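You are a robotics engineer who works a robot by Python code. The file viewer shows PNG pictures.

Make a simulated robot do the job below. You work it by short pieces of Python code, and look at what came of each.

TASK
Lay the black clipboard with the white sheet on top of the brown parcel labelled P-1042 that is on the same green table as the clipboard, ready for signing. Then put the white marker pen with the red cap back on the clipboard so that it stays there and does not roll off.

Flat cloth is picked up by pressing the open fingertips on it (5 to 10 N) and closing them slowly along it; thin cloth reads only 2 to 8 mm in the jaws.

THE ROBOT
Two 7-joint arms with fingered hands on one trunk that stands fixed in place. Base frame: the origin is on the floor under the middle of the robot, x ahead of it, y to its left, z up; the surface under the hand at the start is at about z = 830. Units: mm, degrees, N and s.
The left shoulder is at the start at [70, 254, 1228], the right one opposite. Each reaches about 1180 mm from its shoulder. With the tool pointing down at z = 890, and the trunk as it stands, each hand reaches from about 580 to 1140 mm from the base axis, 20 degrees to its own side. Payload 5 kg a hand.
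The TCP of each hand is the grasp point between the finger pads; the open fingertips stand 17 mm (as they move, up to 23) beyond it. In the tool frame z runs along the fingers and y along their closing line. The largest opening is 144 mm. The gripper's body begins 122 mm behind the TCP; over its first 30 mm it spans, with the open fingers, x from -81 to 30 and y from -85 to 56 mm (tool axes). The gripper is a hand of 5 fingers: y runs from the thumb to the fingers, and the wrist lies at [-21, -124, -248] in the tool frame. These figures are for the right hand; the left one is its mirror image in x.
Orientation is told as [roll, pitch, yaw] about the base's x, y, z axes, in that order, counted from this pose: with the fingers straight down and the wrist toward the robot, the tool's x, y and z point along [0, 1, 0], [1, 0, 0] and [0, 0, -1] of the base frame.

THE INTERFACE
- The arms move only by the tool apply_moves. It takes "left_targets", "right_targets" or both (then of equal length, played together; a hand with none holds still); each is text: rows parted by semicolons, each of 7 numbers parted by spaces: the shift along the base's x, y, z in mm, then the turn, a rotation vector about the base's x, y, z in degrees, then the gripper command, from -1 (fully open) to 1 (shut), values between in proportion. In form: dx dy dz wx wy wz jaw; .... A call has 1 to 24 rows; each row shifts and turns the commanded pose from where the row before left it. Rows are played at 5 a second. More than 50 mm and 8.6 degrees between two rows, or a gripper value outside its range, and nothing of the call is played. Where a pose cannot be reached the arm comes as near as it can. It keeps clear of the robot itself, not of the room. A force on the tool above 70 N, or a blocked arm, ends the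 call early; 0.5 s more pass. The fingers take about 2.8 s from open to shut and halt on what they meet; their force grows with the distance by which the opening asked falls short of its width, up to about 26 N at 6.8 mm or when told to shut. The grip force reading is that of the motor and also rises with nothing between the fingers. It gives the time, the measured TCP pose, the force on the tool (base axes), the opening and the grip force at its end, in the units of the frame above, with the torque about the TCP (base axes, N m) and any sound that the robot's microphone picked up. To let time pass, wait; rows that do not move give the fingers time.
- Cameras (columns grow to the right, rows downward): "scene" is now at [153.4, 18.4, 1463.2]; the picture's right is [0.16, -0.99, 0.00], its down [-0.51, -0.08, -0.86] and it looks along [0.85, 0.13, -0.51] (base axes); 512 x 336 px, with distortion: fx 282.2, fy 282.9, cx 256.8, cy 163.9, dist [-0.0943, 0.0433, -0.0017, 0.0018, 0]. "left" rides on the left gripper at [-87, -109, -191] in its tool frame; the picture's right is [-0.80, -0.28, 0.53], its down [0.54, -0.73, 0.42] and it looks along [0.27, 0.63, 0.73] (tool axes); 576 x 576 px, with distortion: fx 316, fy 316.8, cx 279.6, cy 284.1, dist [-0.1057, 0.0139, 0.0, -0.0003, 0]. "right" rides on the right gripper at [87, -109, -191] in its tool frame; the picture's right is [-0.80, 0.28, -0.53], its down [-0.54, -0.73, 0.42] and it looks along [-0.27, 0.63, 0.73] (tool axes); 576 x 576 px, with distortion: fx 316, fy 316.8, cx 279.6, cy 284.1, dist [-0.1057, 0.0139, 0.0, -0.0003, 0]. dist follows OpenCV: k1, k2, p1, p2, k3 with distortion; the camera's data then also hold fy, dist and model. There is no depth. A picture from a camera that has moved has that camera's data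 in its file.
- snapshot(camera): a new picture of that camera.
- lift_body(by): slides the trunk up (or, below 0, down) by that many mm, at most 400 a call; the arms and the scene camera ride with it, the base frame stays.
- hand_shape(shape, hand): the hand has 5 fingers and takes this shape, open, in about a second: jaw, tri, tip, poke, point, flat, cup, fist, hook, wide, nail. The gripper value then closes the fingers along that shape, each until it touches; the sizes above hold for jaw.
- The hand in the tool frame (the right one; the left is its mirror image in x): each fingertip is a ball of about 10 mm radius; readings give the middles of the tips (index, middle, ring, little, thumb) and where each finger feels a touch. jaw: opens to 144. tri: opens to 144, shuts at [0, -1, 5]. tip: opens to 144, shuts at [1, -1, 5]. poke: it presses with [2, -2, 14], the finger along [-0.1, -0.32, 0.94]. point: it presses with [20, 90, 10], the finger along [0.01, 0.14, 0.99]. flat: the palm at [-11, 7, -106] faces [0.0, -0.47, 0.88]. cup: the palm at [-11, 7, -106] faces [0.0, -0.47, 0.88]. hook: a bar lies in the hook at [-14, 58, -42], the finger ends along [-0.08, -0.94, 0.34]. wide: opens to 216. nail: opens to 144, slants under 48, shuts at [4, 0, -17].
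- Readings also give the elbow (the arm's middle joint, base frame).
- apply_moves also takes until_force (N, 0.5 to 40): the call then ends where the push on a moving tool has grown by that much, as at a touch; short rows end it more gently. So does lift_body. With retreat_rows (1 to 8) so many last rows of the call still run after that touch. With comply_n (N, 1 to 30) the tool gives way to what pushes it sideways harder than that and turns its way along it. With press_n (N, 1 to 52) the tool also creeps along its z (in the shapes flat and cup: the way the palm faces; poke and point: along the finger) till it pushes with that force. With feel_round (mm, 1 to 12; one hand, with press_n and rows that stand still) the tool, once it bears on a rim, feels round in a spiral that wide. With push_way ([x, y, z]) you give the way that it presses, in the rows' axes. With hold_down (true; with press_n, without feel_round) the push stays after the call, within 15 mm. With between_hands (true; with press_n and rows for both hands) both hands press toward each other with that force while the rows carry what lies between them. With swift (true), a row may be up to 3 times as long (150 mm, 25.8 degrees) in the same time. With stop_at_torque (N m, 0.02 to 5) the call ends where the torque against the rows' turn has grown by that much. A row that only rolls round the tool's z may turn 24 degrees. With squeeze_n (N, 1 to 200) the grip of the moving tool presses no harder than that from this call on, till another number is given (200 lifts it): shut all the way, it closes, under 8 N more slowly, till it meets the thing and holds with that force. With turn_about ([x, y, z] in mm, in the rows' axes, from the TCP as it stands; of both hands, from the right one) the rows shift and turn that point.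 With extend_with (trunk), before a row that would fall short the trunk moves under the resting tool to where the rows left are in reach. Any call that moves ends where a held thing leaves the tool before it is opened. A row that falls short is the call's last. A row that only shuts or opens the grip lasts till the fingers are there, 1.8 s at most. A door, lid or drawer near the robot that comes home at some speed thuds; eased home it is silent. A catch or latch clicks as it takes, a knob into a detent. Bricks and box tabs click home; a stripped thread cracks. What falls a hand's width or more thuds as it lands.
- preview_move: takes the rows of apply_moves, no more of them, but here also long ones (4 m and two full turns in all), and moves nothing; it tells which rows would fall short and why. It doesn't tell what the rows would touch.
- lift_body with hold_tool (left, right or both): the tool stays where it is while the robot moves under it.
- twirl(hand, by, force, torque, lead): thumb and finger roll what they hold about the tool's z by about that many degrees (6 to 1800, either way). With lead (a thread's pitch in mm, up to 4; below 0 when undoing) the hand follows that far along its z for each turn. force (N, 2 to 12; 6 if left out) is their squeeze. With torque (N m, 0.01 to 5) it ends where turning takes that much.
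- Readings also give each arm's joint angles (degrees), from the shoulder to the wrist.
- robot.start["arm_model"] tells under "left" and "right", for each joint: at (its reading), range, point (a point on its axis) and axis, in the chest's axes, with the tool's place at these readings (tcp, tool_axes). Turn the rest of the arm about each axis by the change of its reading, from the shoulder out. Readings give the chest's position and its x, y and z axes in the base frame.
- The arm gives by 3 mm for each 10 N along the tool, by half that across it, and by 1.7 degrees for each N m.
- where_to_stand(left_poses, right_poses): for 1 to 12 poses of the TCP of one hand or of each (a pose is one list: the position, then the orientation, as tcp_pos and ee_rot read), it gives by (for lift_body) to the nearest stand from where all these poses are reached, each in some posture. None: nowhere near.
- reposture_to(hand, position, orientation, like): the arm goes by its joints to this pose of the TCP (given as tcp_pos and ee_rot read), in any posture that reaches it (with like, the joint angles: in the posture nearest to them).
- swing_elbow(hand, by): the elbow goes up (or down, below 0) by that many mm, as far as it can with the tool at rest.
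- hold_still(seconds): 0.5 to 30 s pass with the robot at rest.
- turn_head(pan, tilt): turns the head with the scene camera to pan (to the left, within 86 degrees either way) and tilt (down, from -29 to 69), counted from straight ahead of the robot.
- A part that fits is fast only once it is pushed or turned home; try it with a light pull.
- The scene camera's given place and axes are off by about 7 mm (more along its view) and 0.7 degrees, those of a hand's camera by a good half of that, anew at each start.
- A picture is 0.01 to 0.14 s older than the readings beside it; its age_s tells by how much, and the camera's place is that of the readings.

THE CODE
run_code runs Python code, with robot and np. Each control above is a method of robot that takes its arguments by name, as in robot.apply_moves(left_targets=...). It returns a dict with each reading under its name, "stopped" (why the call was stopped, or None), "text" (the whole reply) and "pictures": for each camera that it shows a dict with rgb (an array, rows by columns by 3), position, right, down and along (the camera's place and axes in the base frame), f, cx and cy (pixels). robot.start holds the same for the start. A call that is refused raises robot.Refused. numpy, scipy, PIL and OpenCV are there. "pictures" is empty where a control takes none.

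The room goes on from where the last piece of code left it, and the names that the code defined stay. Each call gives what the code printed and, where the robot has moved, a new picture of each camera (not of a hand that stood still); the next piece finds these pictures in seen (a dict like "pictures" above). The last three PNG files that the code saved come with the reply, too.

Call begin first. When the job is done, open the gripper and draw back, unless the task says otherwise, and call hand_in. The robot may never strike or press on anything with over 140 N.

Request:
begin()

```text
The code runs in /workdir/runs/start0.
clock: 0.0
left_tcp_pos: [519.7, 532.3, 1171.9]
left_ee_rot: [0.0, 0.0, 0.1]
left_contact_force: [0.8, 1.3, 0.2]
left_ft_torque: [0.01, 0.0, -0.03]
left_opening: 143.5
left_finger_force: 0.0
left_shape: jaw
left_fingertips: [[-8.1, 80.8, 5.4], [15.6, 81.8, 5.5], [39.2, 83.3, -0.4], [60.9, 80.7, -25.8], [-0.1, -82.6, 3.0]]
left_joint angles: [7.5, 74.8, 33.4, 125.3, 80.7, -99.8, 26.5]
left_elbow: [114.3, 708.4, 1129.3]
right_tcp_pos: [799.1, -70.8, 1197.1]
right_ee_rot: [-0.1, 0.0, 0.1]
right_contact_force: [-0.2, 0.4, -0.4]
right_ft_torque: [0.02, 0.01, -0.02]
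right_opening: 143.8
right_finger_force: 0.0
right_shape: jaw
right_fingertips: [[9.0, 81.4, 4.5], [-16.1, 82.8, 6.7], [-38.6, 83.0, -0.4], [-61.4, 80.1, -26.2], [0.4, -83.2, 3.4]]
right_joint angles: [74.6, 14.7, -37.5, 95.7, 36.0, -115.7, 42.7]
right_elbow: [517.4, -351.8, 1136.6]
trunk travel left (down, up): [-325.0, 615.0]
chest position: [6.7, 3.0, 1227.3]
chest axes: [[1.0, -0.0002, -0.005], [0.0002, 1.0, -0.0022], [0.005, 0.0022, 1.0]]
head pan, tilt: [9.0, 30.5]
at 0 s; pictures: scene, right, left
```

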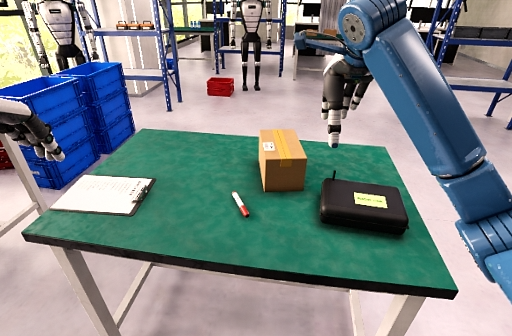

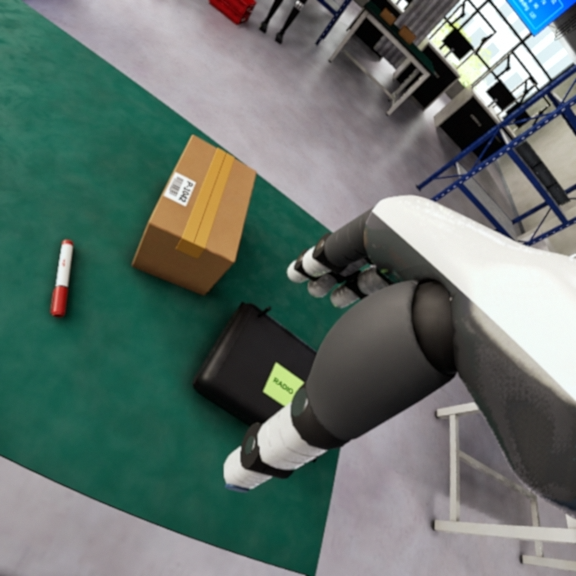

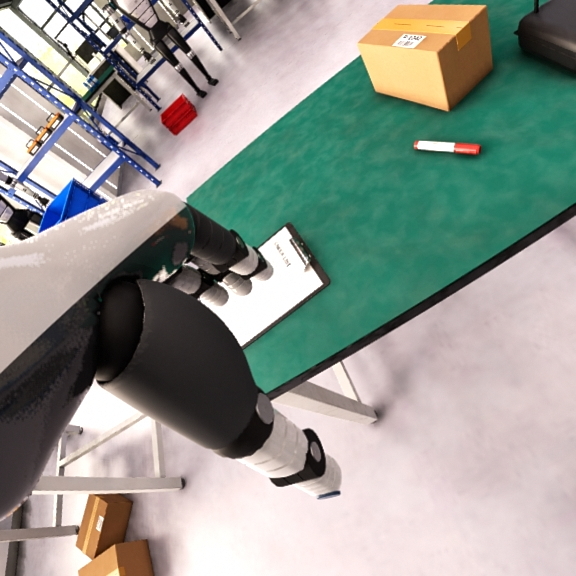

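```python
import numpy as np, cv2
from PIL import Image
print(robot.start.keys())
for k,v in robot.start['pictures'].items():
    print(k,{a:b for a,b in v.items() if a!='rgb'})
print(robot.start['arm_model'])
P0=robot.start['pictures']
def save(p,name,box=None,s=3):
    im=Image.fromarray(p['rgb'] if isinstance(p,dict) else p)
    if box: im=im.crop(box)
    im=im.resize((int(im.width*s),int(im.height*s)),Image.BICUBIC)
    im.save(name)
save(P0['scene'],'a.png',None,3)
save(P0['left'],'b.png',None,2)
```

```text
dict_keys(['stopped', 'text', 'clock', 'left_tcp_pos', 'left_ee_rot', 'left_contact_force', 'left_ft_torque', 'left_opening', 'left_finger_force', 'left_shape', 'left_fingertips', 'left_joint angles', 'left_elbow', 'right_tcp_pos', 'right_ee_rot', 'right_contact_force', 'right_ft_torque', 'right_opening', 'right_finger_force', 'right_shape', 'right_fingertips', 'right_joint angles', 'right_elbow', 'trunk travel left (down, up)', 'chest position', 'chest axes', 'head pan, tilt', 'pictures', 'arm_model'])
scene {'position': array([ 153.4,   18.4, 1463.2]), 'right': array([ 0.1558, -0.9878,  0.0014]), 'down': array([-0.5058, -0.081 , -0.8589]), 'along': array([ 0.8485,  0.1331, -0.5122]), 'f': 282.2, 'cx': 256.8, 'cy': 163.9, 'fy': 282.9, 'dist': array([-0.0943,  0.0433, -0.0017,  0.0018,  0.    ]), 'model': 'radial', 'age_s': 0.044}
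right {'position': array([ 689.9,   17.7, 1387.6]), 'right': array([ 0.2844, -0.7956,  0.535 ]), 'down': array([-0.7261, -0.5431, -0.4216]), 'along': array([ 0.6259, -0.2685, -0.7322]), 'f': 316.0, 'cx': 279.6, 'cy': 284.1, 'fy': 316.8, 'dist': array([-0.1057,  0.0139,  0.    , -0.0003,  0.    ]), 'model': 'radial', 'age_s': 0.052}
left {'position': array([ 410.9,  446.7, 1360.7]), 'right': array([-0.2846, -0.7968, -0.5331]), 'down': array([-0.7257,  0.5424, -0.4233]), 'along': array([ 0.6264,  0.2664, -0.7326]), 'f': 316.0, 'cx': 279.6, 'cy': 284.1, 'fy': 316.8, 'dist': array([-0.1057,  0.0139,  0.    , -0.0003,  0.    ]), 'model': 'radial', 'age_s': 0.053}
{'left': {'at': [7.49, 74.84, 33.36, 125.34, 80.69, -99.78, 26.52], 'range': [[-66.0, 170.0], [-23.0, 147.0], [-147.0, 147.0], [2.0, 144.0], [-164.0, 164.0], [-115.0, 115.0], [-172.0, 172.0]], 'point': [[63.9, 168.9, 1.1], [63.9, 251.0, 1.3], [68.8, 386.6, -34.8], [107.0, 708.0, -96.5], [205.8, 677.4, 1.8], [380.9, 547.4, 198.6], [414.4, 547.6, 155.0]], 'axis': [[0.0, -1.0, -0.0022], [0.9908, -0.0003, 0.1353], [-0.0354, -0.9658, 0.257], [0.6539, -0.2168, -0.7249], [-0.596, 0.4425, -0.67], [-0.3542, -0.8938, -0.2752], [-0.6089, -0.0029, 0.7932]], 'slides': [False, False, False, False, False, False, False], 'tcp': [507.4, 527.0, -48.6], 'tool_axes': [[0.0, 1.0, 0.0037], [1.0, 0.0, 0.009], [0.009, 0.0037, -1.0]]}, 'right': {'at': [74.61, 14.71, -37.49, 95.71, 36.03, -115.68, 42.74], 'range': [[-66.0, 170.0], [-23.0, 147.0], [-147.0, 147.0], [2.0, 144.0], [-164.0, 164.0], [-115.0, 115.0], [-172.0, 172.0]], 'point': [[63.9, -174.4, 0.4], [63.9, -256.5, 0.2], [195.0, -292.0, -35.3], [513.4, -354.4, -92.5], [583.5, -277.0, 4.7], [660.2, -98.0, 224.6], [693.7, -97.9, 181.0]], 'axis': [[0.0, -1.0, -0.0022], [-0.2606, 0.0022,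 -0.9654], [0.9338, -0.2534, -0.2527], [-0.0359, -0.7689, 0.6384], [0.2613, 0.6094, 0.7486], [0.5383, -0.7358, 0.411], [0.6088, 0.0023, -0.7933]], 'slides': [False, False, False, False, False, False, False], 'tcp': [786.7, -76.0, -22.5], 'tool_axes': [[0.0002, 1.0, 0.003], [1.0, -0.0002, 0.0088], [0.0088, 0.003, -1.0]]}}
at 0 s; pictures: a.png, b.png
```

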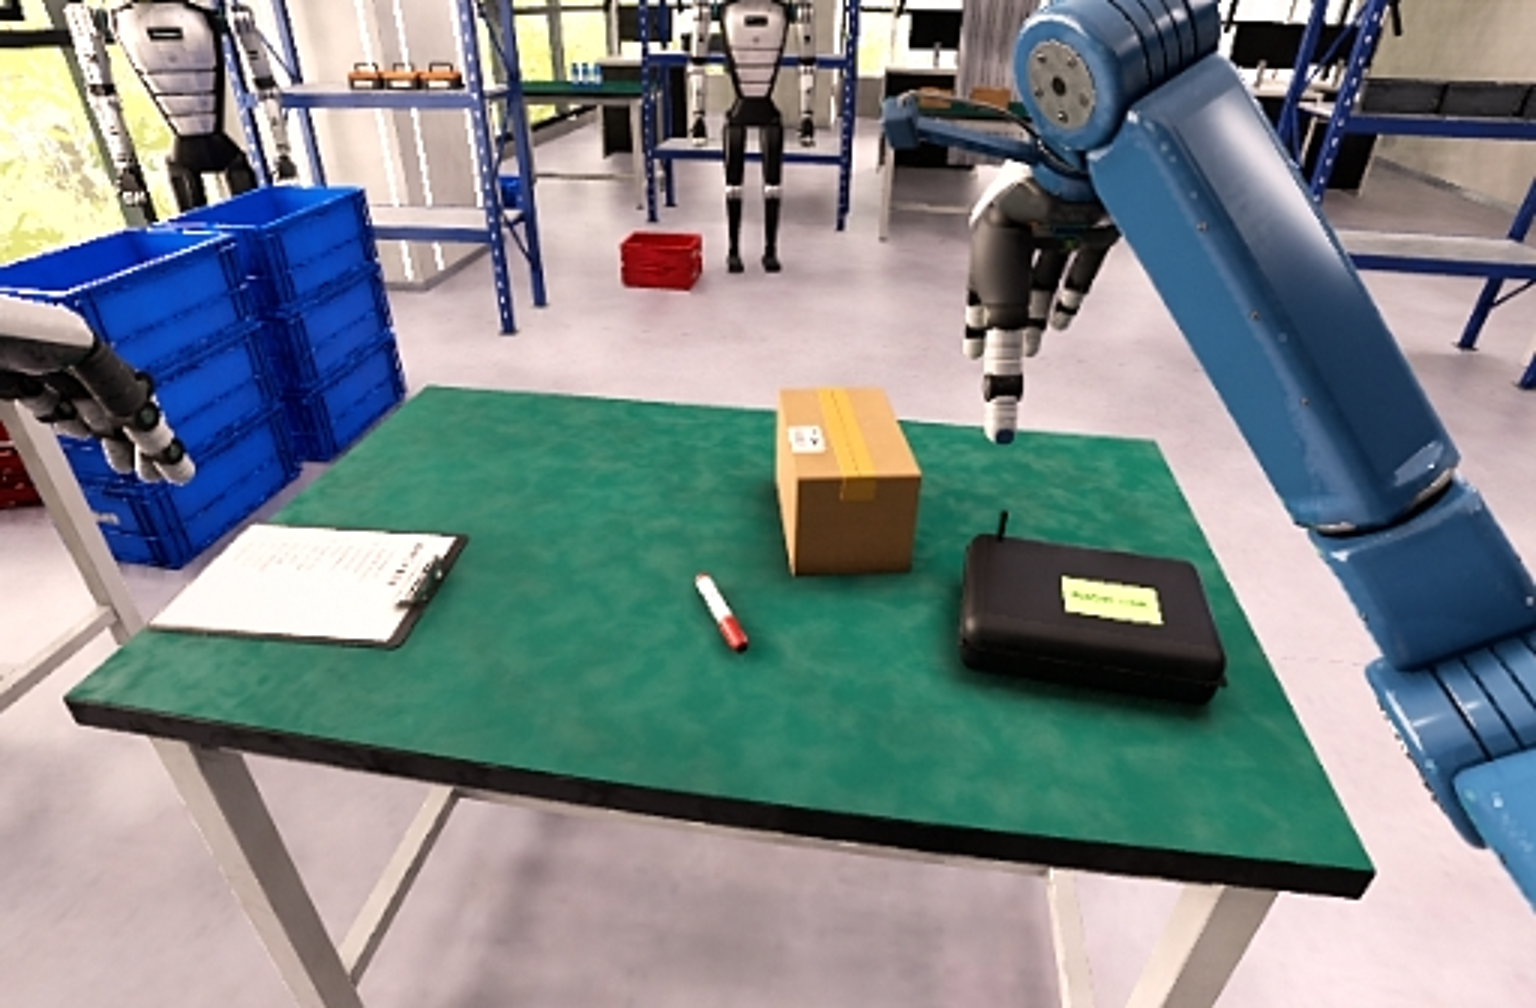

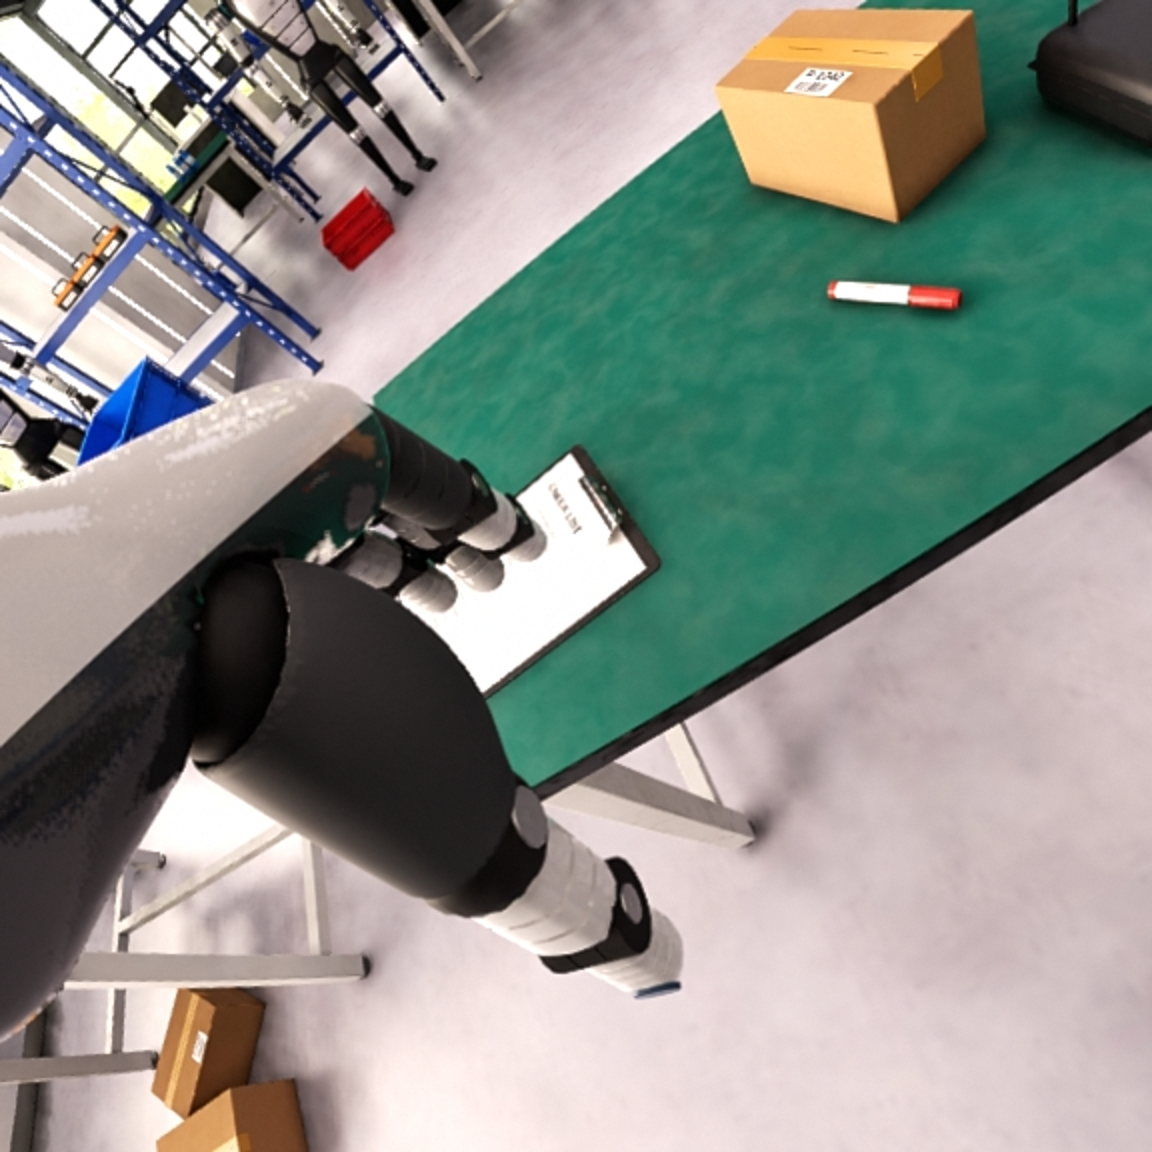

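```python
def K(p): return np.array([[p['f'],0,p['cx']],[0,p['fy'],p['cy']],[0,0,1.]])
def ray(p,u,v):
    xy=cv2.undistortPointsIter(np.array([[[u,v]]],float),K(p),np.array(p['dist']),None,None,(3,100,1e-9))[0,0]
    d=np.array(p['right'])*xy[0]+np.array(p['down'])*xy[1]+np.array(p['along'])
    return np.array(p['position'],float),d/np.linalg.norm(d)
def onz(p,u,v,z=830):
    o,d=ray(p,u,v); return o+d*(z-o[2])/d[2]
def proj(p,X):
    X=np.atleast_2d(np.array(X,float))-p['position']
    c=np.stack([X@p['right'],X@p['down'],X@p['along']],1)
    return cv2.projectPoints(c,np.zeros(3),np.zeros(3),K(p),np.array(p['dist']))[0][:,0]
def tri(*obs):
    A=np.zeros((3,3));b=np.zeros(3);rs=[]
    for p,u,v in obs:
        o,d=ray(p,u,v);M=np.eye(3)-np.outer(d,d);A+=M;b+=M@o;rs.append((M,o))
    X=np.linalg.solve(A,b)
    return X,[round(float(np.linalg.norm(M@(X-o))),1) for M,o in rs]
np.set_printoptions(precision=1,suppress=True)
S=P0['scene'];L=P0['left'];R=P0['right']
def s3(u,v): return (u+.5)/3-.5,(v+.5)/3-.5
for n,uv in dict(tabFL=(65,698),tabFR=(1374,873),tabBL=(428,386),tabBR=(1154,440),cbNL=(147,628),cbNR=(399,647),cbFR=(469,535),cbFL=(251,524),boxNL=(794,574),boxNR=(911,572),pen1=(700,575),pen2=(742,650)).items():
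    print(n,onz(S,*s3(*uv)))
print('box top NL',tri((S,*s3(797,477)),(L,876/2,102/2),(R,148,222)))
print('box top NR',tri((S,*s3(922,476)),(L,972/2,10/2),(R,236,261)))
print('box top FL',tri((S,*s3(779,390)),(L,716/2,86/2),(R,192,134)))
print('box top FR',tri((S,*s3(884,389)),(L,796/2,9/2),(R,256,173)))
print('box bot NL',tri((S,*s3(794,574)),(L,898/2,222/2),(R,132,265)))
print('box bot NR',tri((S,*s3(911,572)),(L,987/2,136/2),(R,205,295)))
print('pen1',tri((S,*s3(700,577)),(L,828/2,290/2),(R,67,240)))
print('pen2',tri((S,*s3(742,648)),(L,962/2,298/2),(R,58,316)))
print('cb NR',tri((S,*s3(399,647)),(L,662/2,565/2)))
print('cb FR',tri((S,*s3(469,535)),(L,579/2,443/2)))
```

```text
tabFL [654.6 867.2 830. ]
tabFR [ 655.5 -424.6  830. ]
tabBL [1486.2  884.4  830. ]
tabBR [1470.2 -417.8  830. ]
cbNL [772.4 869.4 830. ]
cbNR [797.1 548.  830. ]
cbFR [1025.7  572.5  830. ]
cbFL [998.8 897.9 830. ]
boxNL [1009.8  123.8  830. ]
boxNR [1037.  -22.  830.]
pen1 [988.9 240.2 830. ]
pen2 [858.9 162.1 830. ]
box top NL (array([992.6, 110.5, 981.3]), [9.7, 2.1, 9.4])
box top NR (array([1028. ,  -32.9,  978.6]), [11.1, 3.9, 12.0])
box top FL (array([1235.6,  165.6,  978.1]), [11.9, 2.0, 11.5])
box top FR (array([1266.9,   21.3,  977.1]), [10.7, 6.2, 14.6])
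box bot NL (array([996. , 111.6, 838.8]), [10.5, 0.4, 10.8])
box bot NR (array([1024. ,  -31.9,  841.1]), [10.7, 2.2, 11.9])
pen1 (array([966.7, 223.6, 842.1]), [11.0, 1.2, 10.3])
pen2 (array([845.5, 148.9, 845.3]), [10.2, 1.4, 9.3])
cb NR (array([774.7, 529.8, 851.7]), [0.3, 0.3])
cb FR (array([986.2, 547.6, 858.4]), [0.3, 0.3])
at 0 s; pictures: none, as the robot has not moved
```

```python
from scipy.spatial.transform import Rotation as Rot
R0=np.array([[0,1,0],[1,0,0],[0,0,-1.]]).T
def rpy2R(rpy): return Rot.from_euler('xyz',rpy,degrees=True).as_matrix()@R0
def R2rpy(M): return Rot.from_matrix(M@R0.T).as_euler('xyz',degrees=True)
st=robot.turn_head(pan=40,tilt=38)
print(st['text'])
s=robot.snapshot(camera='scene')
S1=s['pictures']['scene']
save(S1,'a.png',None,3)
```

```text
clock: 1.4
left_tcp_pos: [519.2, 532.2, 1171.4]
left_ee_rot: [-0.1, 0.0, 0.1]
left_contact_force: [-1.0, -0.2, 0.1]
left_ft_torque: [0.01, -0.02, -0.02]
left_opening: 143.5
left_finger_force: 0.0
left_shape: jaw
left_fingertips: [[-8.1, 80.8, 5.4], [15.6, 81.8, 5.5], [39.2, 83.3, -0.4], [60.9, 80.7, -25.8], [-0.1, -82.6, 3.0]]
left_joint angles: [7.5, 74.8, 33.4, 125.4, 80.7, -99.8, 26.5]
left_elbow: [114.3, 708.4, 1129.3]
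right_tcp_pos: [798.6, -70.8, 1197.0]
right_ee_rot: [-0.1, 0.0, 0.1]
right_contact_force: [0.1, -0.2, -0.8]
right_ft_torque: [-0.02, -0.02, 0.0]
right_opening: 143.8
right_finger_force: 0.0
right_shape: jaw
right_fingertips: [[9.0, 81.4, 4.5], [-16.1, 82.8, 6.7], [-38.6, 83.0, -0.4], [-61.4, 80.1, -26.2], [0.4, -83.2, 3.4]]
right_joint angles: [74.6, 14.7, -37.5, 95.7, 36.0, -115.8, 42.7]
right_elbow: [517.4, -351.8, 1136.6]
trunk travel left (down, up): [-325.0, 615.0]
chest position: [6.7, 2.9, 1227.3]
chest axes: [[1.0, 0.0, -0.0049], [0.0, 1.0, -0.0022], [0.0049, 0.0022, 1.0]]
head pan, tilt: [39.9, 38.1]
at 1 s; pictures: scene, a.png
```

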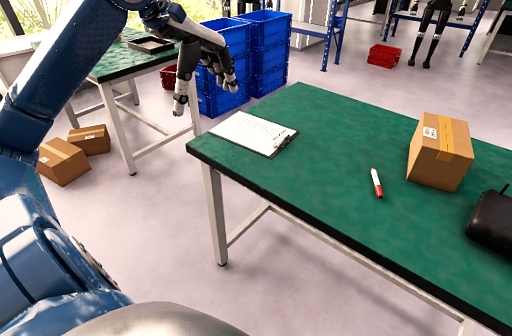

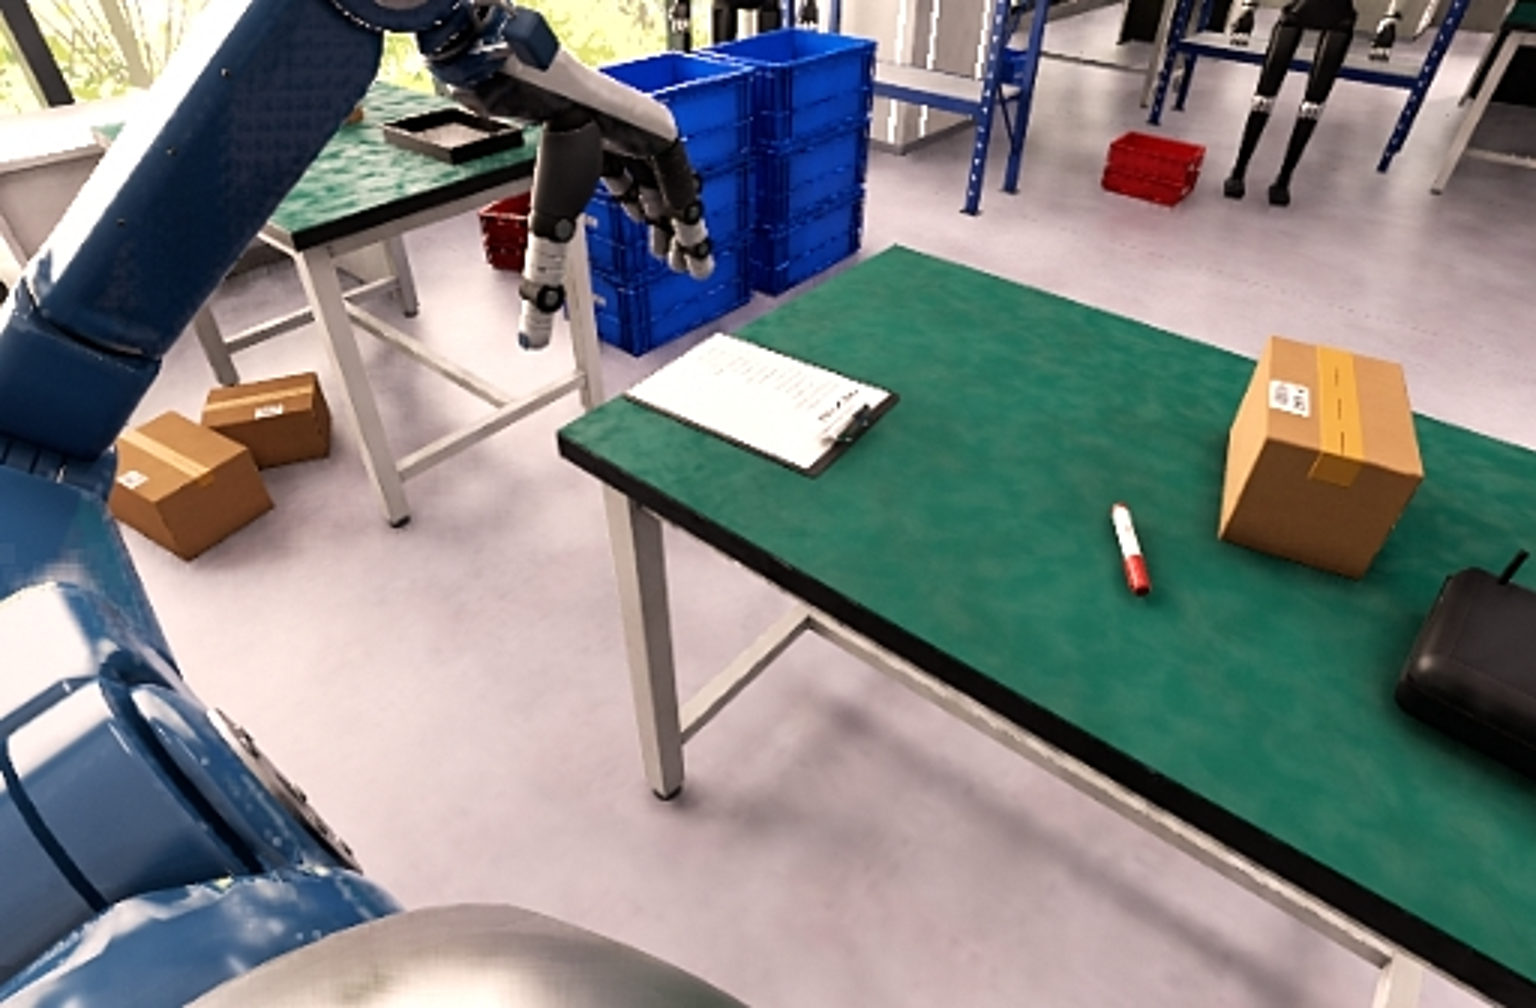

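```python
LAST=dict(st)
GR={'left':-1.0,'right':-1.0}
def upd(r):
    global LAST
    LAST.update({k:v for k,v in r.items()}); return r
def pose(h): return np.array(LAST[h+'_tcp_pos'],float),rpy2R(LAST[h+'_ee_rot'])
def show(h,r=None,full=False):
    r=r or LAST
    print(h,'stop:',r.get('stopped'),'| pos',r[h+'_tcp_pos'],'rot',r[h+'_ee_rot'],'F',r[h+'_contact_force'],'T',r[h+'_ft_torque'],'open',r[h+'_opening'],'gf',r[h+'_finger_force'])
    if full: print('  tips',r[h+'_fingertips'],'\n  q',r[h+'_joint angles'],'elbow',r[h+'_elbow'],{k:v for k,v in r.items() if ('touch' in k or 'sound' in k or 'mean' in k)})
def fmt(rows): return '; '.join(' '.join('%.3f'%x for x in r) for r in rows)
def mkrows(dp,rv,g,step=30,astep=6,n=None):
    dp=np.array(dp,float);rv=np.array(rv,float)
    n=n or max(1,int(np.ceil(max(np.linalg.norm(dp)/step,np.linalg.norm(rv)/astep))))
    return [list(dp/n)+list(rv/n)+[g] for _ in range(n)]
def play(h,rows,**kw):
    for i in range(0,len(rows),24):
        r=upd(robot.apply_moves(**{h+'_targets':fmt(rows[i:i+24])},**kw))
        GR[h]=rows[i:i+24][-1][6]
        if r['stopped']: break
    return r
def rel(h,dp,rv=(0,0,0),g=None,step=30,astep=6,n=None,**kw):
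    g=GR[h] if g is None else g
    return play(h,mkrows(dp,rv,g,step,astep,n),**kw)
def delta(h,p,M):
    p0,M0=pose(h)
    if M is None: M=M0
    M=np.array(M,float)
    if M.shape==(3,): M=rpy2R(M)
    return (np.array(p,float)-p0 if p is not None else np.zeros(3)),Rot.from_matrix(M@M0.T).as_rotvec(degrees=True)
def go(h,p,M=None,g=None,**kw):
    dp,rv=delta(h,p,M); return rel(h,dp,rv,g,**kw)
def prev(h,p,M=None,n=8):
    dp,rv=delta(h,p,M)
    r=robot.preview_move(**{h+'_targets':fmt(mkrows(dp,rv,GR[h],n=n))}); print(r['text'])
def axesR(z,y):
    z=np.array(z,float);z/=np.linalg.norm(z);y=np.array(y,float);y-=z*(y@z);y/=np.linalg.norm(y)
    return np.stack([np.cross(y,z),y,z],1)
def snap(c): return robot.snapshot(camera=c)['pictures'][c]
prev('left',[720,760,1030],[0,0,35])
for h in ['left','right']:
  for nm,M in dict(thumb_up=axesR([1,0,0],[0,0,-1]),thumb_down=axesR([1,0,0],[0,0,1])).items():
    for p in [[620,500,835],[620,300,835],[620,100,835],[1000,50,985]]:
        r=robot.where_to_stand(**{h+'_poses':[p+list(R2rpy(M))]})
        print(h,nm,p,R2rpy(M),r['text'])
```

```text
every row is in reach
left fingertips at the last pose, as now bent (base frame): [[790.0, 798.0, 1025.0], [777.0, 819.0, 1024.0], [764.0, 839.0, 1030.0], [749.0, 855.0, 1057.0], [650.0, 712.0, 1027.0]]
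solution.py:74: UserWarning: Gimbal lock detected. Setting third angle to zero since it is not possible to uniquely determine all angles.
left thumb_up [620, 500, 835] [180.  90.   0.] by: 0.0
left thumb_up [620, 300, 835] [180.  90.   0.] by: 0.0
left thumb_up [620, 100, 835] [180.  90.   0.] by: 0.0
left thumb_up [1000, 50, 985] [180.  90.   0.] by: 0.0
left thumb_down [620, 500, 835] [  0. -90.   0.] by: 0.0
left thumb_down [620, 300, 835] [  0. -90.   0.] by: 0.0
left thumb_down [620, 100, 835] [  0. -90.   0.] by: 0.0
left thumb_down [1000, 50, 985] [  0. -90.   0.] by: -200.0
right thumb_up [620, 500, 835] [180.  90.   0.] by: None
right thumb_up [620, 300, 835] [180.  90.   0.] by: 0.0
right thumb_up [620, 100, 835] [180.  90.   0.] by: 0.0
right thumb_up [1000, 50, 985] [180.  90.   0.] by: -100.0
right thumb_down [620, 500, 835] [  0. -90.   0.] by: None
right thumb_down [620, 300, 835] [  0. -90.   0.] by: -200.0
right thumb_down [620, 100, 835] [  0. -90.   0.] by: 0.0
right thumb_down [1000, 50, 985] [  0. -90.   0.] by: -300.0
at 1 s; pictures: scene
```

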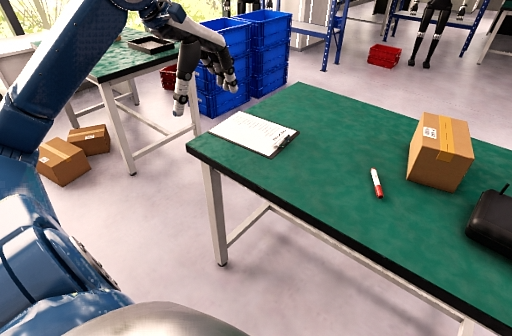

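```python
import warnings; warnings.filterwarnings('ignore')
r=go('left',[760,760,1030],[0,0,35],g=1)
r=rel('left',[0,0,0],n=5)
show('left',full=True)
L1=snap('left');S2=snap('scene')
save(L1,'a.png',None,2); save(S2,'b.png',(100,0,356,200),5)
```

```text
left stop: None | pos [756.9, 755.1, 1031.8] rot [0.2, 0.1, 35.0] F [0.3, -0.1, 0.6] T [0.0, -0.01, 0.02] open 0.3 gf 25.5
  tips [[-8.9, 7.1, 6.7], [15.8, 3.1, 3.8], [39.2, 7.5, -0.4], [61.4, 10.1, -17.9], [1.0, -5.4, 3.0]] 
  q [-34.5, 114.9, 18.7, 82.6, 84.4, -47.9, 50.3] elbow [215.5, 671.5, 1379.4] {'left_mean force': [0.09, 0.08, 0.09], 'right_mean force': [-0.13, -0.12, 0.0]}
at 7 s; pictures: scene, left, a.png, b.png
```

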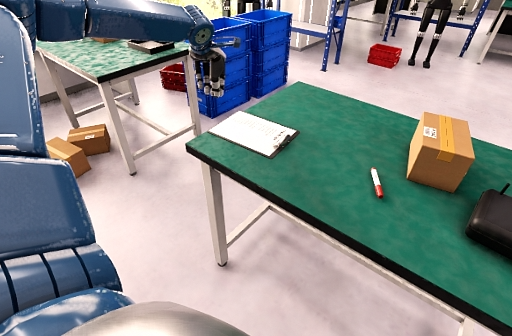

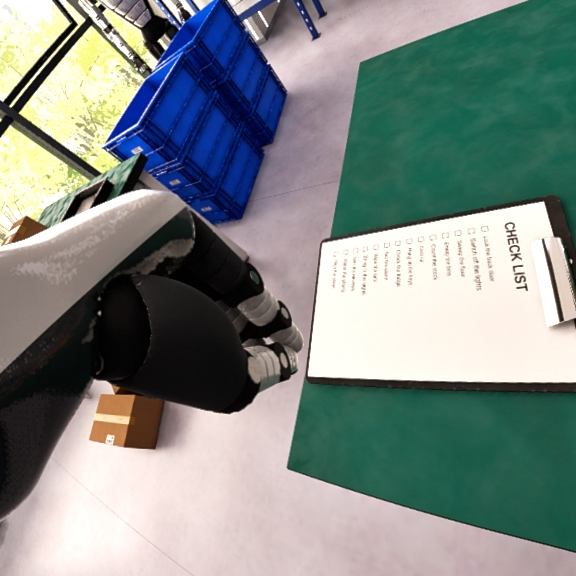

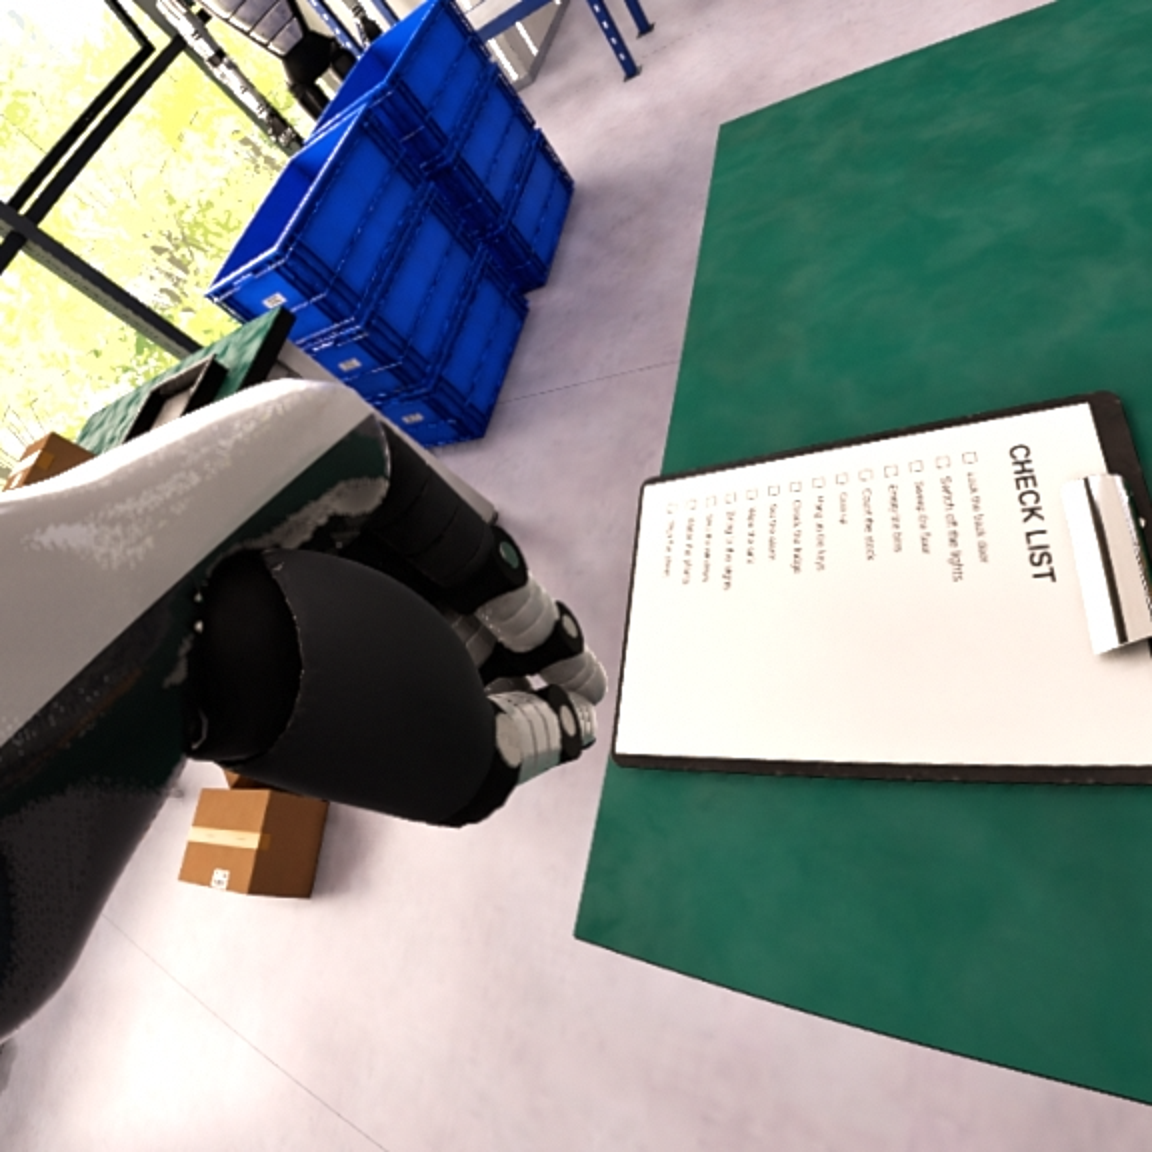

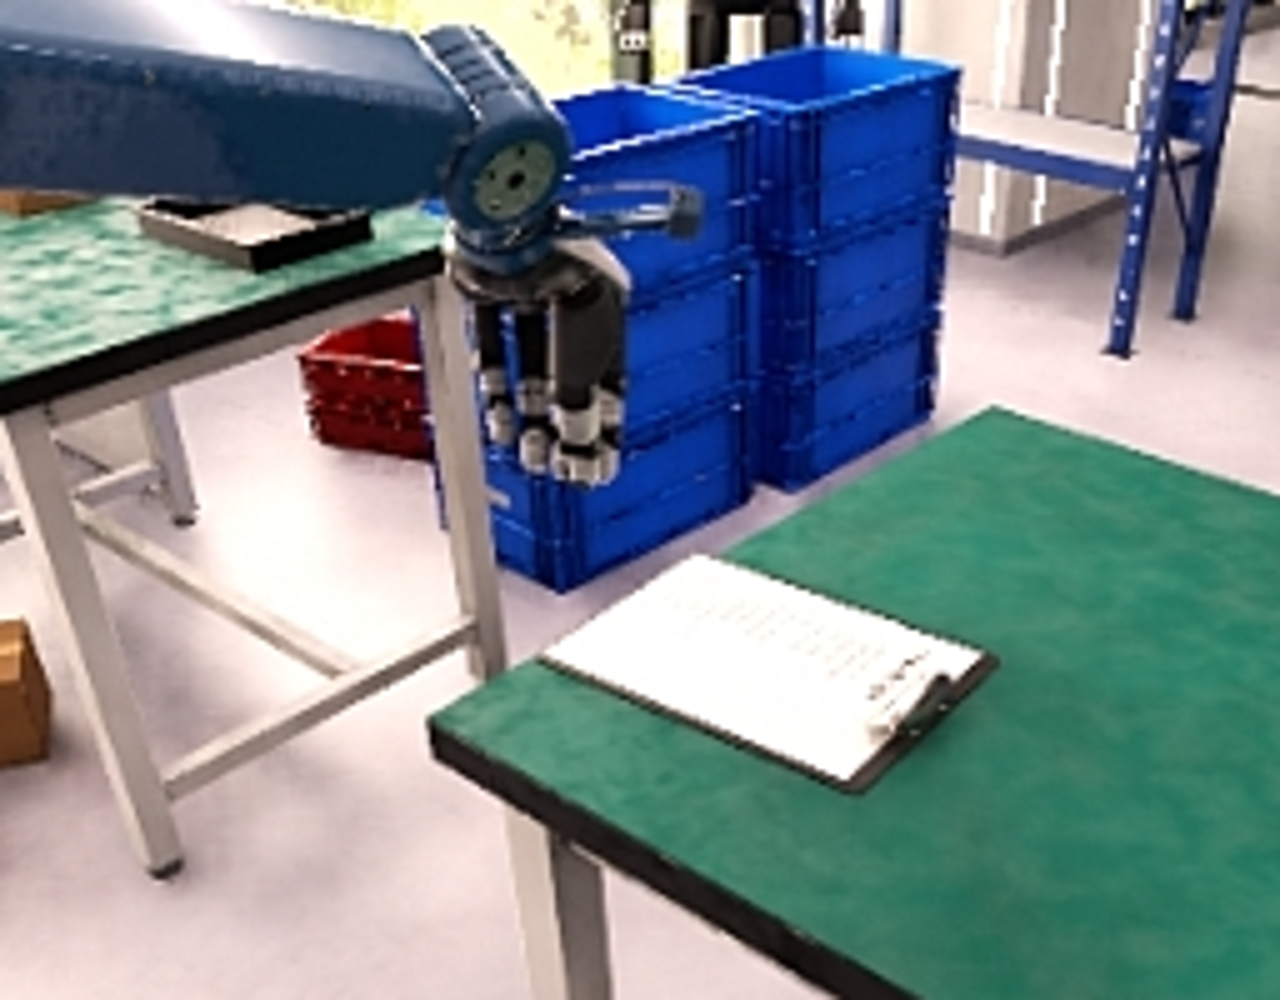

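```python
from PIL import ImageDraw
def ortho(p,z,x0,x1,y0,y1,name=None,s=2.0,grid=50,marks=()):
    xs=np.arange(x1,x0,-1/s);ys=np.arange(y1,y0,-1/s)
    X,Y=np.meshgrid(xs,ys,indexing='ij')
    P=np.stack([X,Y,np.full_like(X,z)],-1)-p['position']
    d=P@p['along'];a=(P@p['right'])/d;b=(P@p['down'])/d
    k1,k2,p1,p2,k3=p['dist'];r2=a*a+b*b;f=1+k1*r2+k2*r2**2
    u=(a*f+2*p1*a*b+p2*(r2+2*a*a))*p['f']+p['cx'];v=(b*f+p1*(r2+2*b*b)+2*p2*a*b)*p['fy']+p['cy']
    u[(d<=0)|(r2>3)]=-10
    im=cv2.remap(p['rgb'],u.astype('f4'),v.astype('f4'),cv2.INTER_CUBIC)
    I=Image.fromarray(im);D=ImageDraw.Draw(I,'RGBA')
    if grid:
        for x in range(int(np.ceil(x0/grid))*grid,int(x1)+1,grid):
            D.line([(0,(x1-x)*s),(I.width,(x1-x)*s)],fill=(255,255,0,90));D.text((2,(x1-x)*s+1),str(x),fill=(255,0,255,255))
        for y in range(int(np.ceil(y0/grid))*grid,int(y1)+1,grid):
            D.line([((y1-y)*s,0),((y1-y)*s,I.height)],fill=(255,255,0,90));D.text(((y1-y)*s+2,2),str(y),fill=(255,0,255,255))
    for m in marks:
        cx,cy=(y1-m[1])*s,(x1-m[0])*s;D.ellipse([cx-3,cy-3,cx+3,cy+3],fill=(255,0,0,255))
    if name: I.save(name)
    return I
ortho(L1,833,600,1100,450,950,'a.png')
ortho(S2,833,600,1100,450,950,'b.png')
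ortho(L,833,600,1100,450,950,'c.png')
def s2(u,v): return (u+.5)/2-.5,(v+.5)/2-.5
print(tri((L1,*s2(1119,390)),(L,*s2(579,443))))
print(tri((L1,*s2(1089,403)),(L,*s2(571,453))))
```

```text
(array([1004. ,  549.1,  846.4]), [2.5, 2.5])
(array([999.6, 564.5, 844. ]), [1.9, 1.9])
at 7 s; pictures: a.png, b.png, c.png
```

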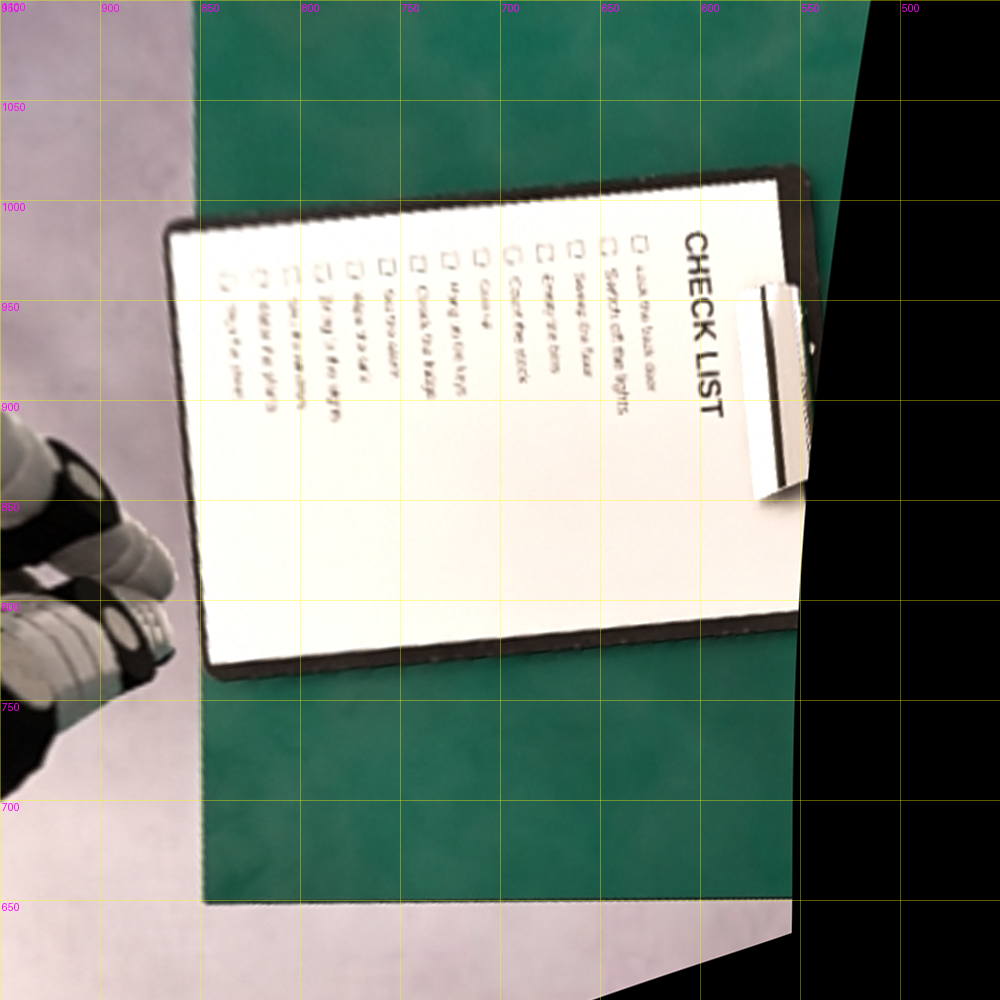

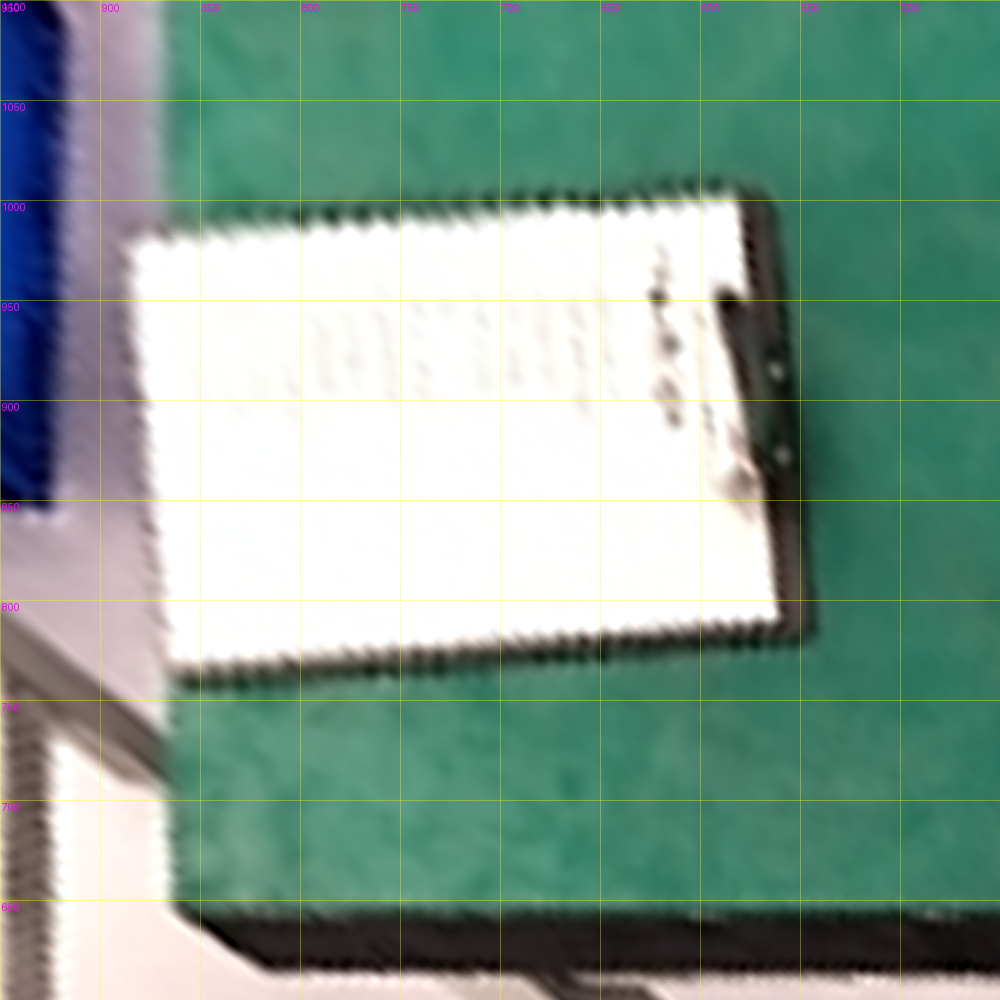

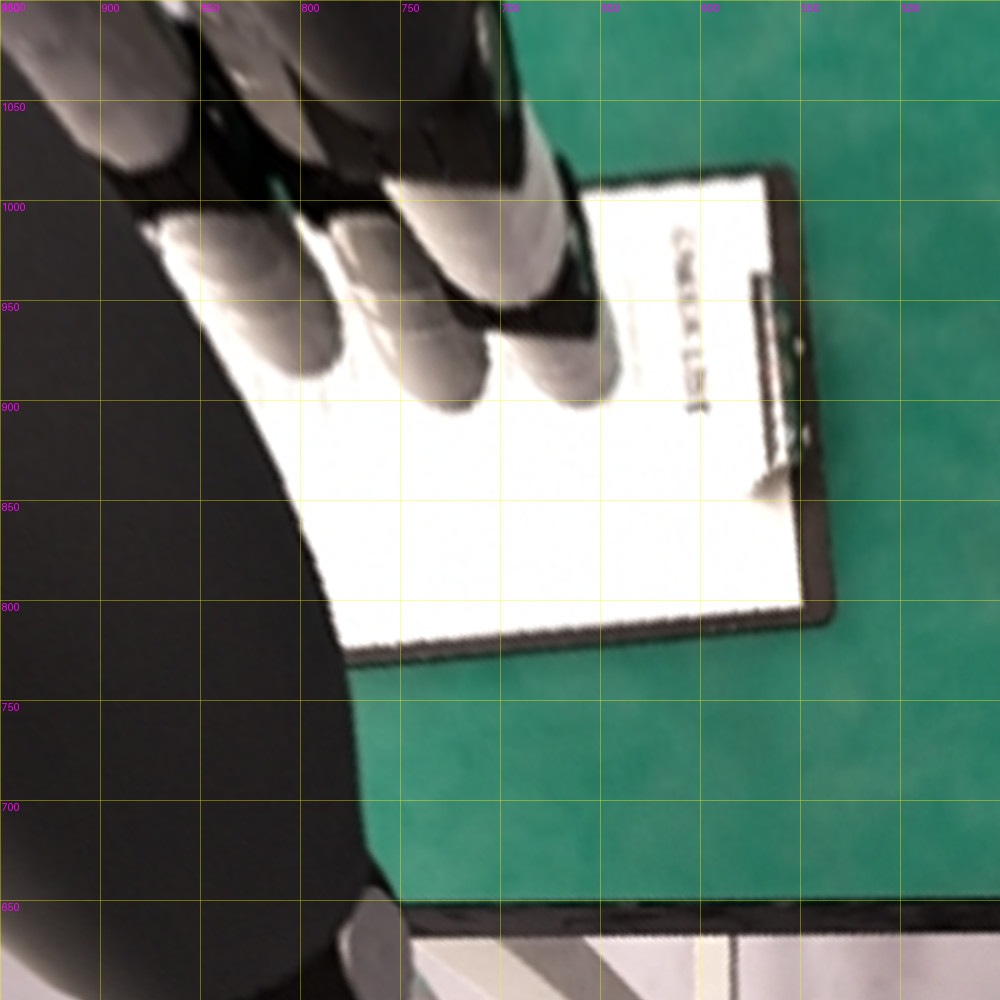

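```python
def goc(h,p,M=None,g=None,tol=1.2,**kw):
    r=go(h,p,M,g,**kw)
    for i in range(2):
        if r['stopped']: break
        dp,rv=delta(h,p,M)
        if np.linalg.norm(dp)<tol and np.linalg.norm(rv)<0.6: break
        if np.linalg.norm(dp)>15: print('far off',dp); break
        r=rel(h,dp,rv,n=2)
    return r
def tipsW(h):
    p,M=pose(h); return p+np.array(LAST[h+'_fingertips'])@M.T
r=goc('left',[720,640,885],[0,0,20]); show('left')
r=rel('left',[0,0,-55],step=3,until_force=3); show('left',full=True); print(tipsW('left'))
r=rel('left',[0,0,35])
r=goc('left',[830,700,880],[0,0,20]); show('left')
r=rel('left',[0,0,-45],step=3,until_force=3); show('left',full=True); print(tipsW('left'))
print(r['text'])
r=rel('left',[0,0,40])
```

```text
left stop: None | pos [721.4, 640.0, 883.7] rot [0.2, 0.0, 20.0] F [-0.6, -0.9, -0.6] T [0.01, -0.03, -0.03] open 0.3 gf 26.0
left stop: stopped in row 15 (left hand): the force on the tool changed by as much as was asked; the commanded pose now lies on the row's line, as far along as the tool got | pos [720.5, 639.9, 848.8] rot [0.1, 0.0, 20.0] F [-0.2, -1.0, 0.8] T [0.04, -0.04, 0.02] open 0.3 gf 26.5
  tips [[-8.9, 7.1, 6.7], [15.8, 3.1, 3.8], [39.2, 7.5, -0.4], [61.4, 10.1, -17.9], [1.0, -5.4, 3.0]] 
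  q [-47.3, 111.6, 17.9, 97.8, 60.9, -33.2, 66.7] elbow [226.9, 688.1, 1328.5] {'left_mean force': [0.09, 0.08, 0.09], 'right_mean force': [-0.13, -0.12, 0.0]}
[[730.2 634.  842.1]
 [718.  655.8 845. ]
 [714.1 679.3 849.3]
 [709.  701.  866.8]
 [715.1 639.  845.8]]
left stop: None | pos [832.6, 698.9, 880.1] rot [-0.5, 0.1, 19.9] F [-0.7, -0.8, 0.3] T [-0.01, 0.0, 0.0] open 0.3 gf 26.2
left stop: stopped in row 12 (left hand): the force on the tool changed by as much as was asked; the commanded pose now lies on the row's line, as far along as the tool got | pos [830.7, 697.7, 851.8] rot [-0.5, 0.0, 19.9] F [0.5, -0.7, 1.0] T [-0.03, -0.02, 0.03] open 0.3 gf 26.4
  tips [[-7.8, 8.5, 6.5], [14.7, 3.2, 3.6], [39.2, 7.5, -0.4], [61.4, 10.1, -17.9], [0.7, -3.7, 2.0]] 
  q [-61.4, 125.1, 22.0, 72.6, 96.7, -22.3, 39.4] elbow [329.8, 628.6, 1329.1] {'left_mean force': [0.09, 0.08, 0.09], 'right_mean force': [-0.13, -0.12, 0.0]}
[[841.4 693.2 845.4]
 [828.7 712.6 848.1]
 [824.4 737.1 851.9]
 [819.2 759.  869.2]
 [827.  697.1 849.8]]
clock: 23.0
left_tcp_pos: [830.7, 697.7, 851.8]
left_ee_rot: [-0.5, 0.0, 19.9]
left_contact_force: [0.5, -0.7, 1.0]
left_ft_torque: [-0.03, -0.02, 0.03]
left_opening: 0.3
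left_finger_force: 26.4
left_shape: jaw
left_fingertips: [[-7.8, 8.5, 6.5], [14.7, 3.2, 3.6], [39.2, 7.5, -0.4], [61.4, 10.1, -17.9], [0.7, -3.7, 2.0]]
left_joint angles: [-61.4, 125.1, 22.0, 72.6, 96.7, -22.3, 39.4]
left_elbow: [329.8, 628.6, 1329.1]
right_tcp_pos: [798.8, -71.4, 1196.2]
right_ee_rot: [-0.1, 0.0, 0.1]
right_contact_force: [0.1, -0.2, 0.2]
right_ft_torque: [0.0, -0.06, 0.01]
right_opening: 143.8
right_finger_force: 0.0
right_shape: jaw
right_fingertips: [[9.0, 81.4, 4.5], [-16.1, 82.8, 6.7], [-38.6, 83.0, -0.4], [-61.4, 80.1, -26.2], [0.4, -83.2, 3.4]]
right_joint angles: [74.9, 14.6, -37.4, 95.7, 36.1, -116.1, 42.7]
right_elbow: [521.6, -350.9, 1131.4]
left joints allow a turn about the tool's z of: [0.0, -60.0]
trunk travel left (down, up): [-322.0, 618.0]
chest position: [7.7, 2.8, 1223.0]
chest axes: [[1.0, -0.0001, -0.0062], [0.0001, 1.0, -0.0022], [0.0062, 0.0022, 1.0]]
head pan, tilt: [39.9, 38.1]
stopped in row 12 (left hand): the force on the tool changed by as much as was asked; the commanded pose now lies on the row's line, as far along as the tool got
at 24 s; pictures: scene, left
```

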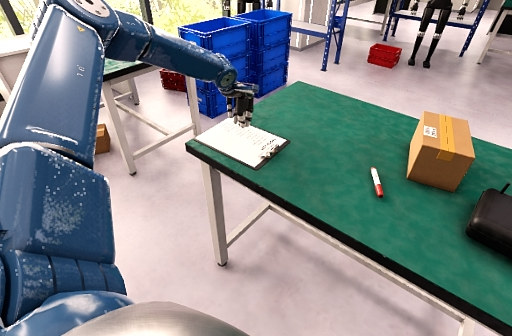

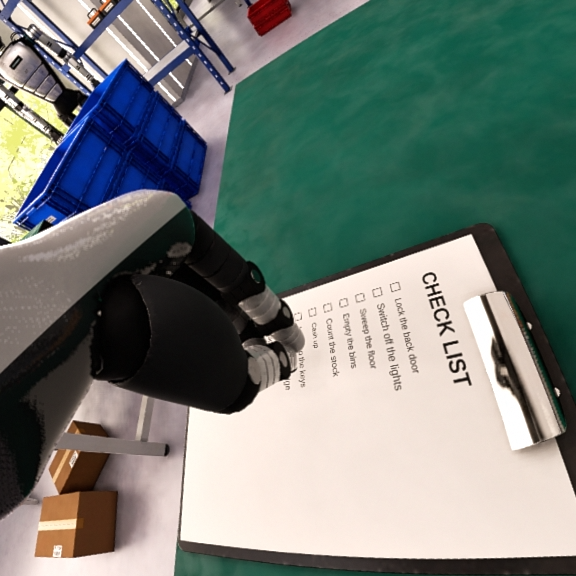

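```python
show('left',full=True)
L2=snap('left');S3=snap('scene')
ortho(L2,835,600,1100,450,950,'a.png')
ortho(S3,835,600,1100,450,950,'b.png')
print({k:v for k,v in S3.items() if k!='rgb'},{k:v for k,v in S2.items() if k!='rgb'})
```

```text
left stop: None | pos [830.3, 698.7, 891.3] rot [-0.4, 0.0, 19.9] F [-0.4, -0.5, -0.4] T [-0.01, -0.02, 0.01] open 0.3 gf 25.8
  tips [[-10.6, 7.8, 5.8], [14.7, 3.2, 3.6], [39.2, 7.5, -0.4], [61.4, 10.1, -17.9], [0.1, -4.2, 1.5]] 
  q [-57.3, 124.0, 22.4, 73.9, 97.3, -26.1, 37.4] elbow [315.2, 633.2, 1344.7] {'left_mean force': [0.09, 0.08, 0.09], 'right_mean force': [-0.13, -0.12, 0.0]}
{'position': array([ 129.8,   62.6, 1447.5]), 'right': array([ 0.6, -0.8, -0. ]), 'down': array([-0.5, -0.4, -0.8]), 'along': array([ 0.6,  0.5, -0.6]), 'f': 282.2, 'cx': 256.8, 'cy': 163.9, 'fy': 282.9, 'dist': array([-0.1,  0. , -0. ,  0. ,  0. ]), 'model': 'radial', 'age_s': 0.024} {'position': array([ 129.5,   63.3, 1449.9]), 'right': array([ 0.6, -0.8, -0. ]), 'down': array([-0.5, -0.4, -0.8]), 'along': array([ 0.6,  0.5, -0.6]), 'f': 282.2, 'cx': 256.8, 'cy': 163.9, 'fy': 282.9, 'dist': array([-0.1,  0. , -0. ,  0. ,  0. ]), 'model': 'radial', 'age_s': 0.026}
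at 24 s; pictures: a.png, b.png
```

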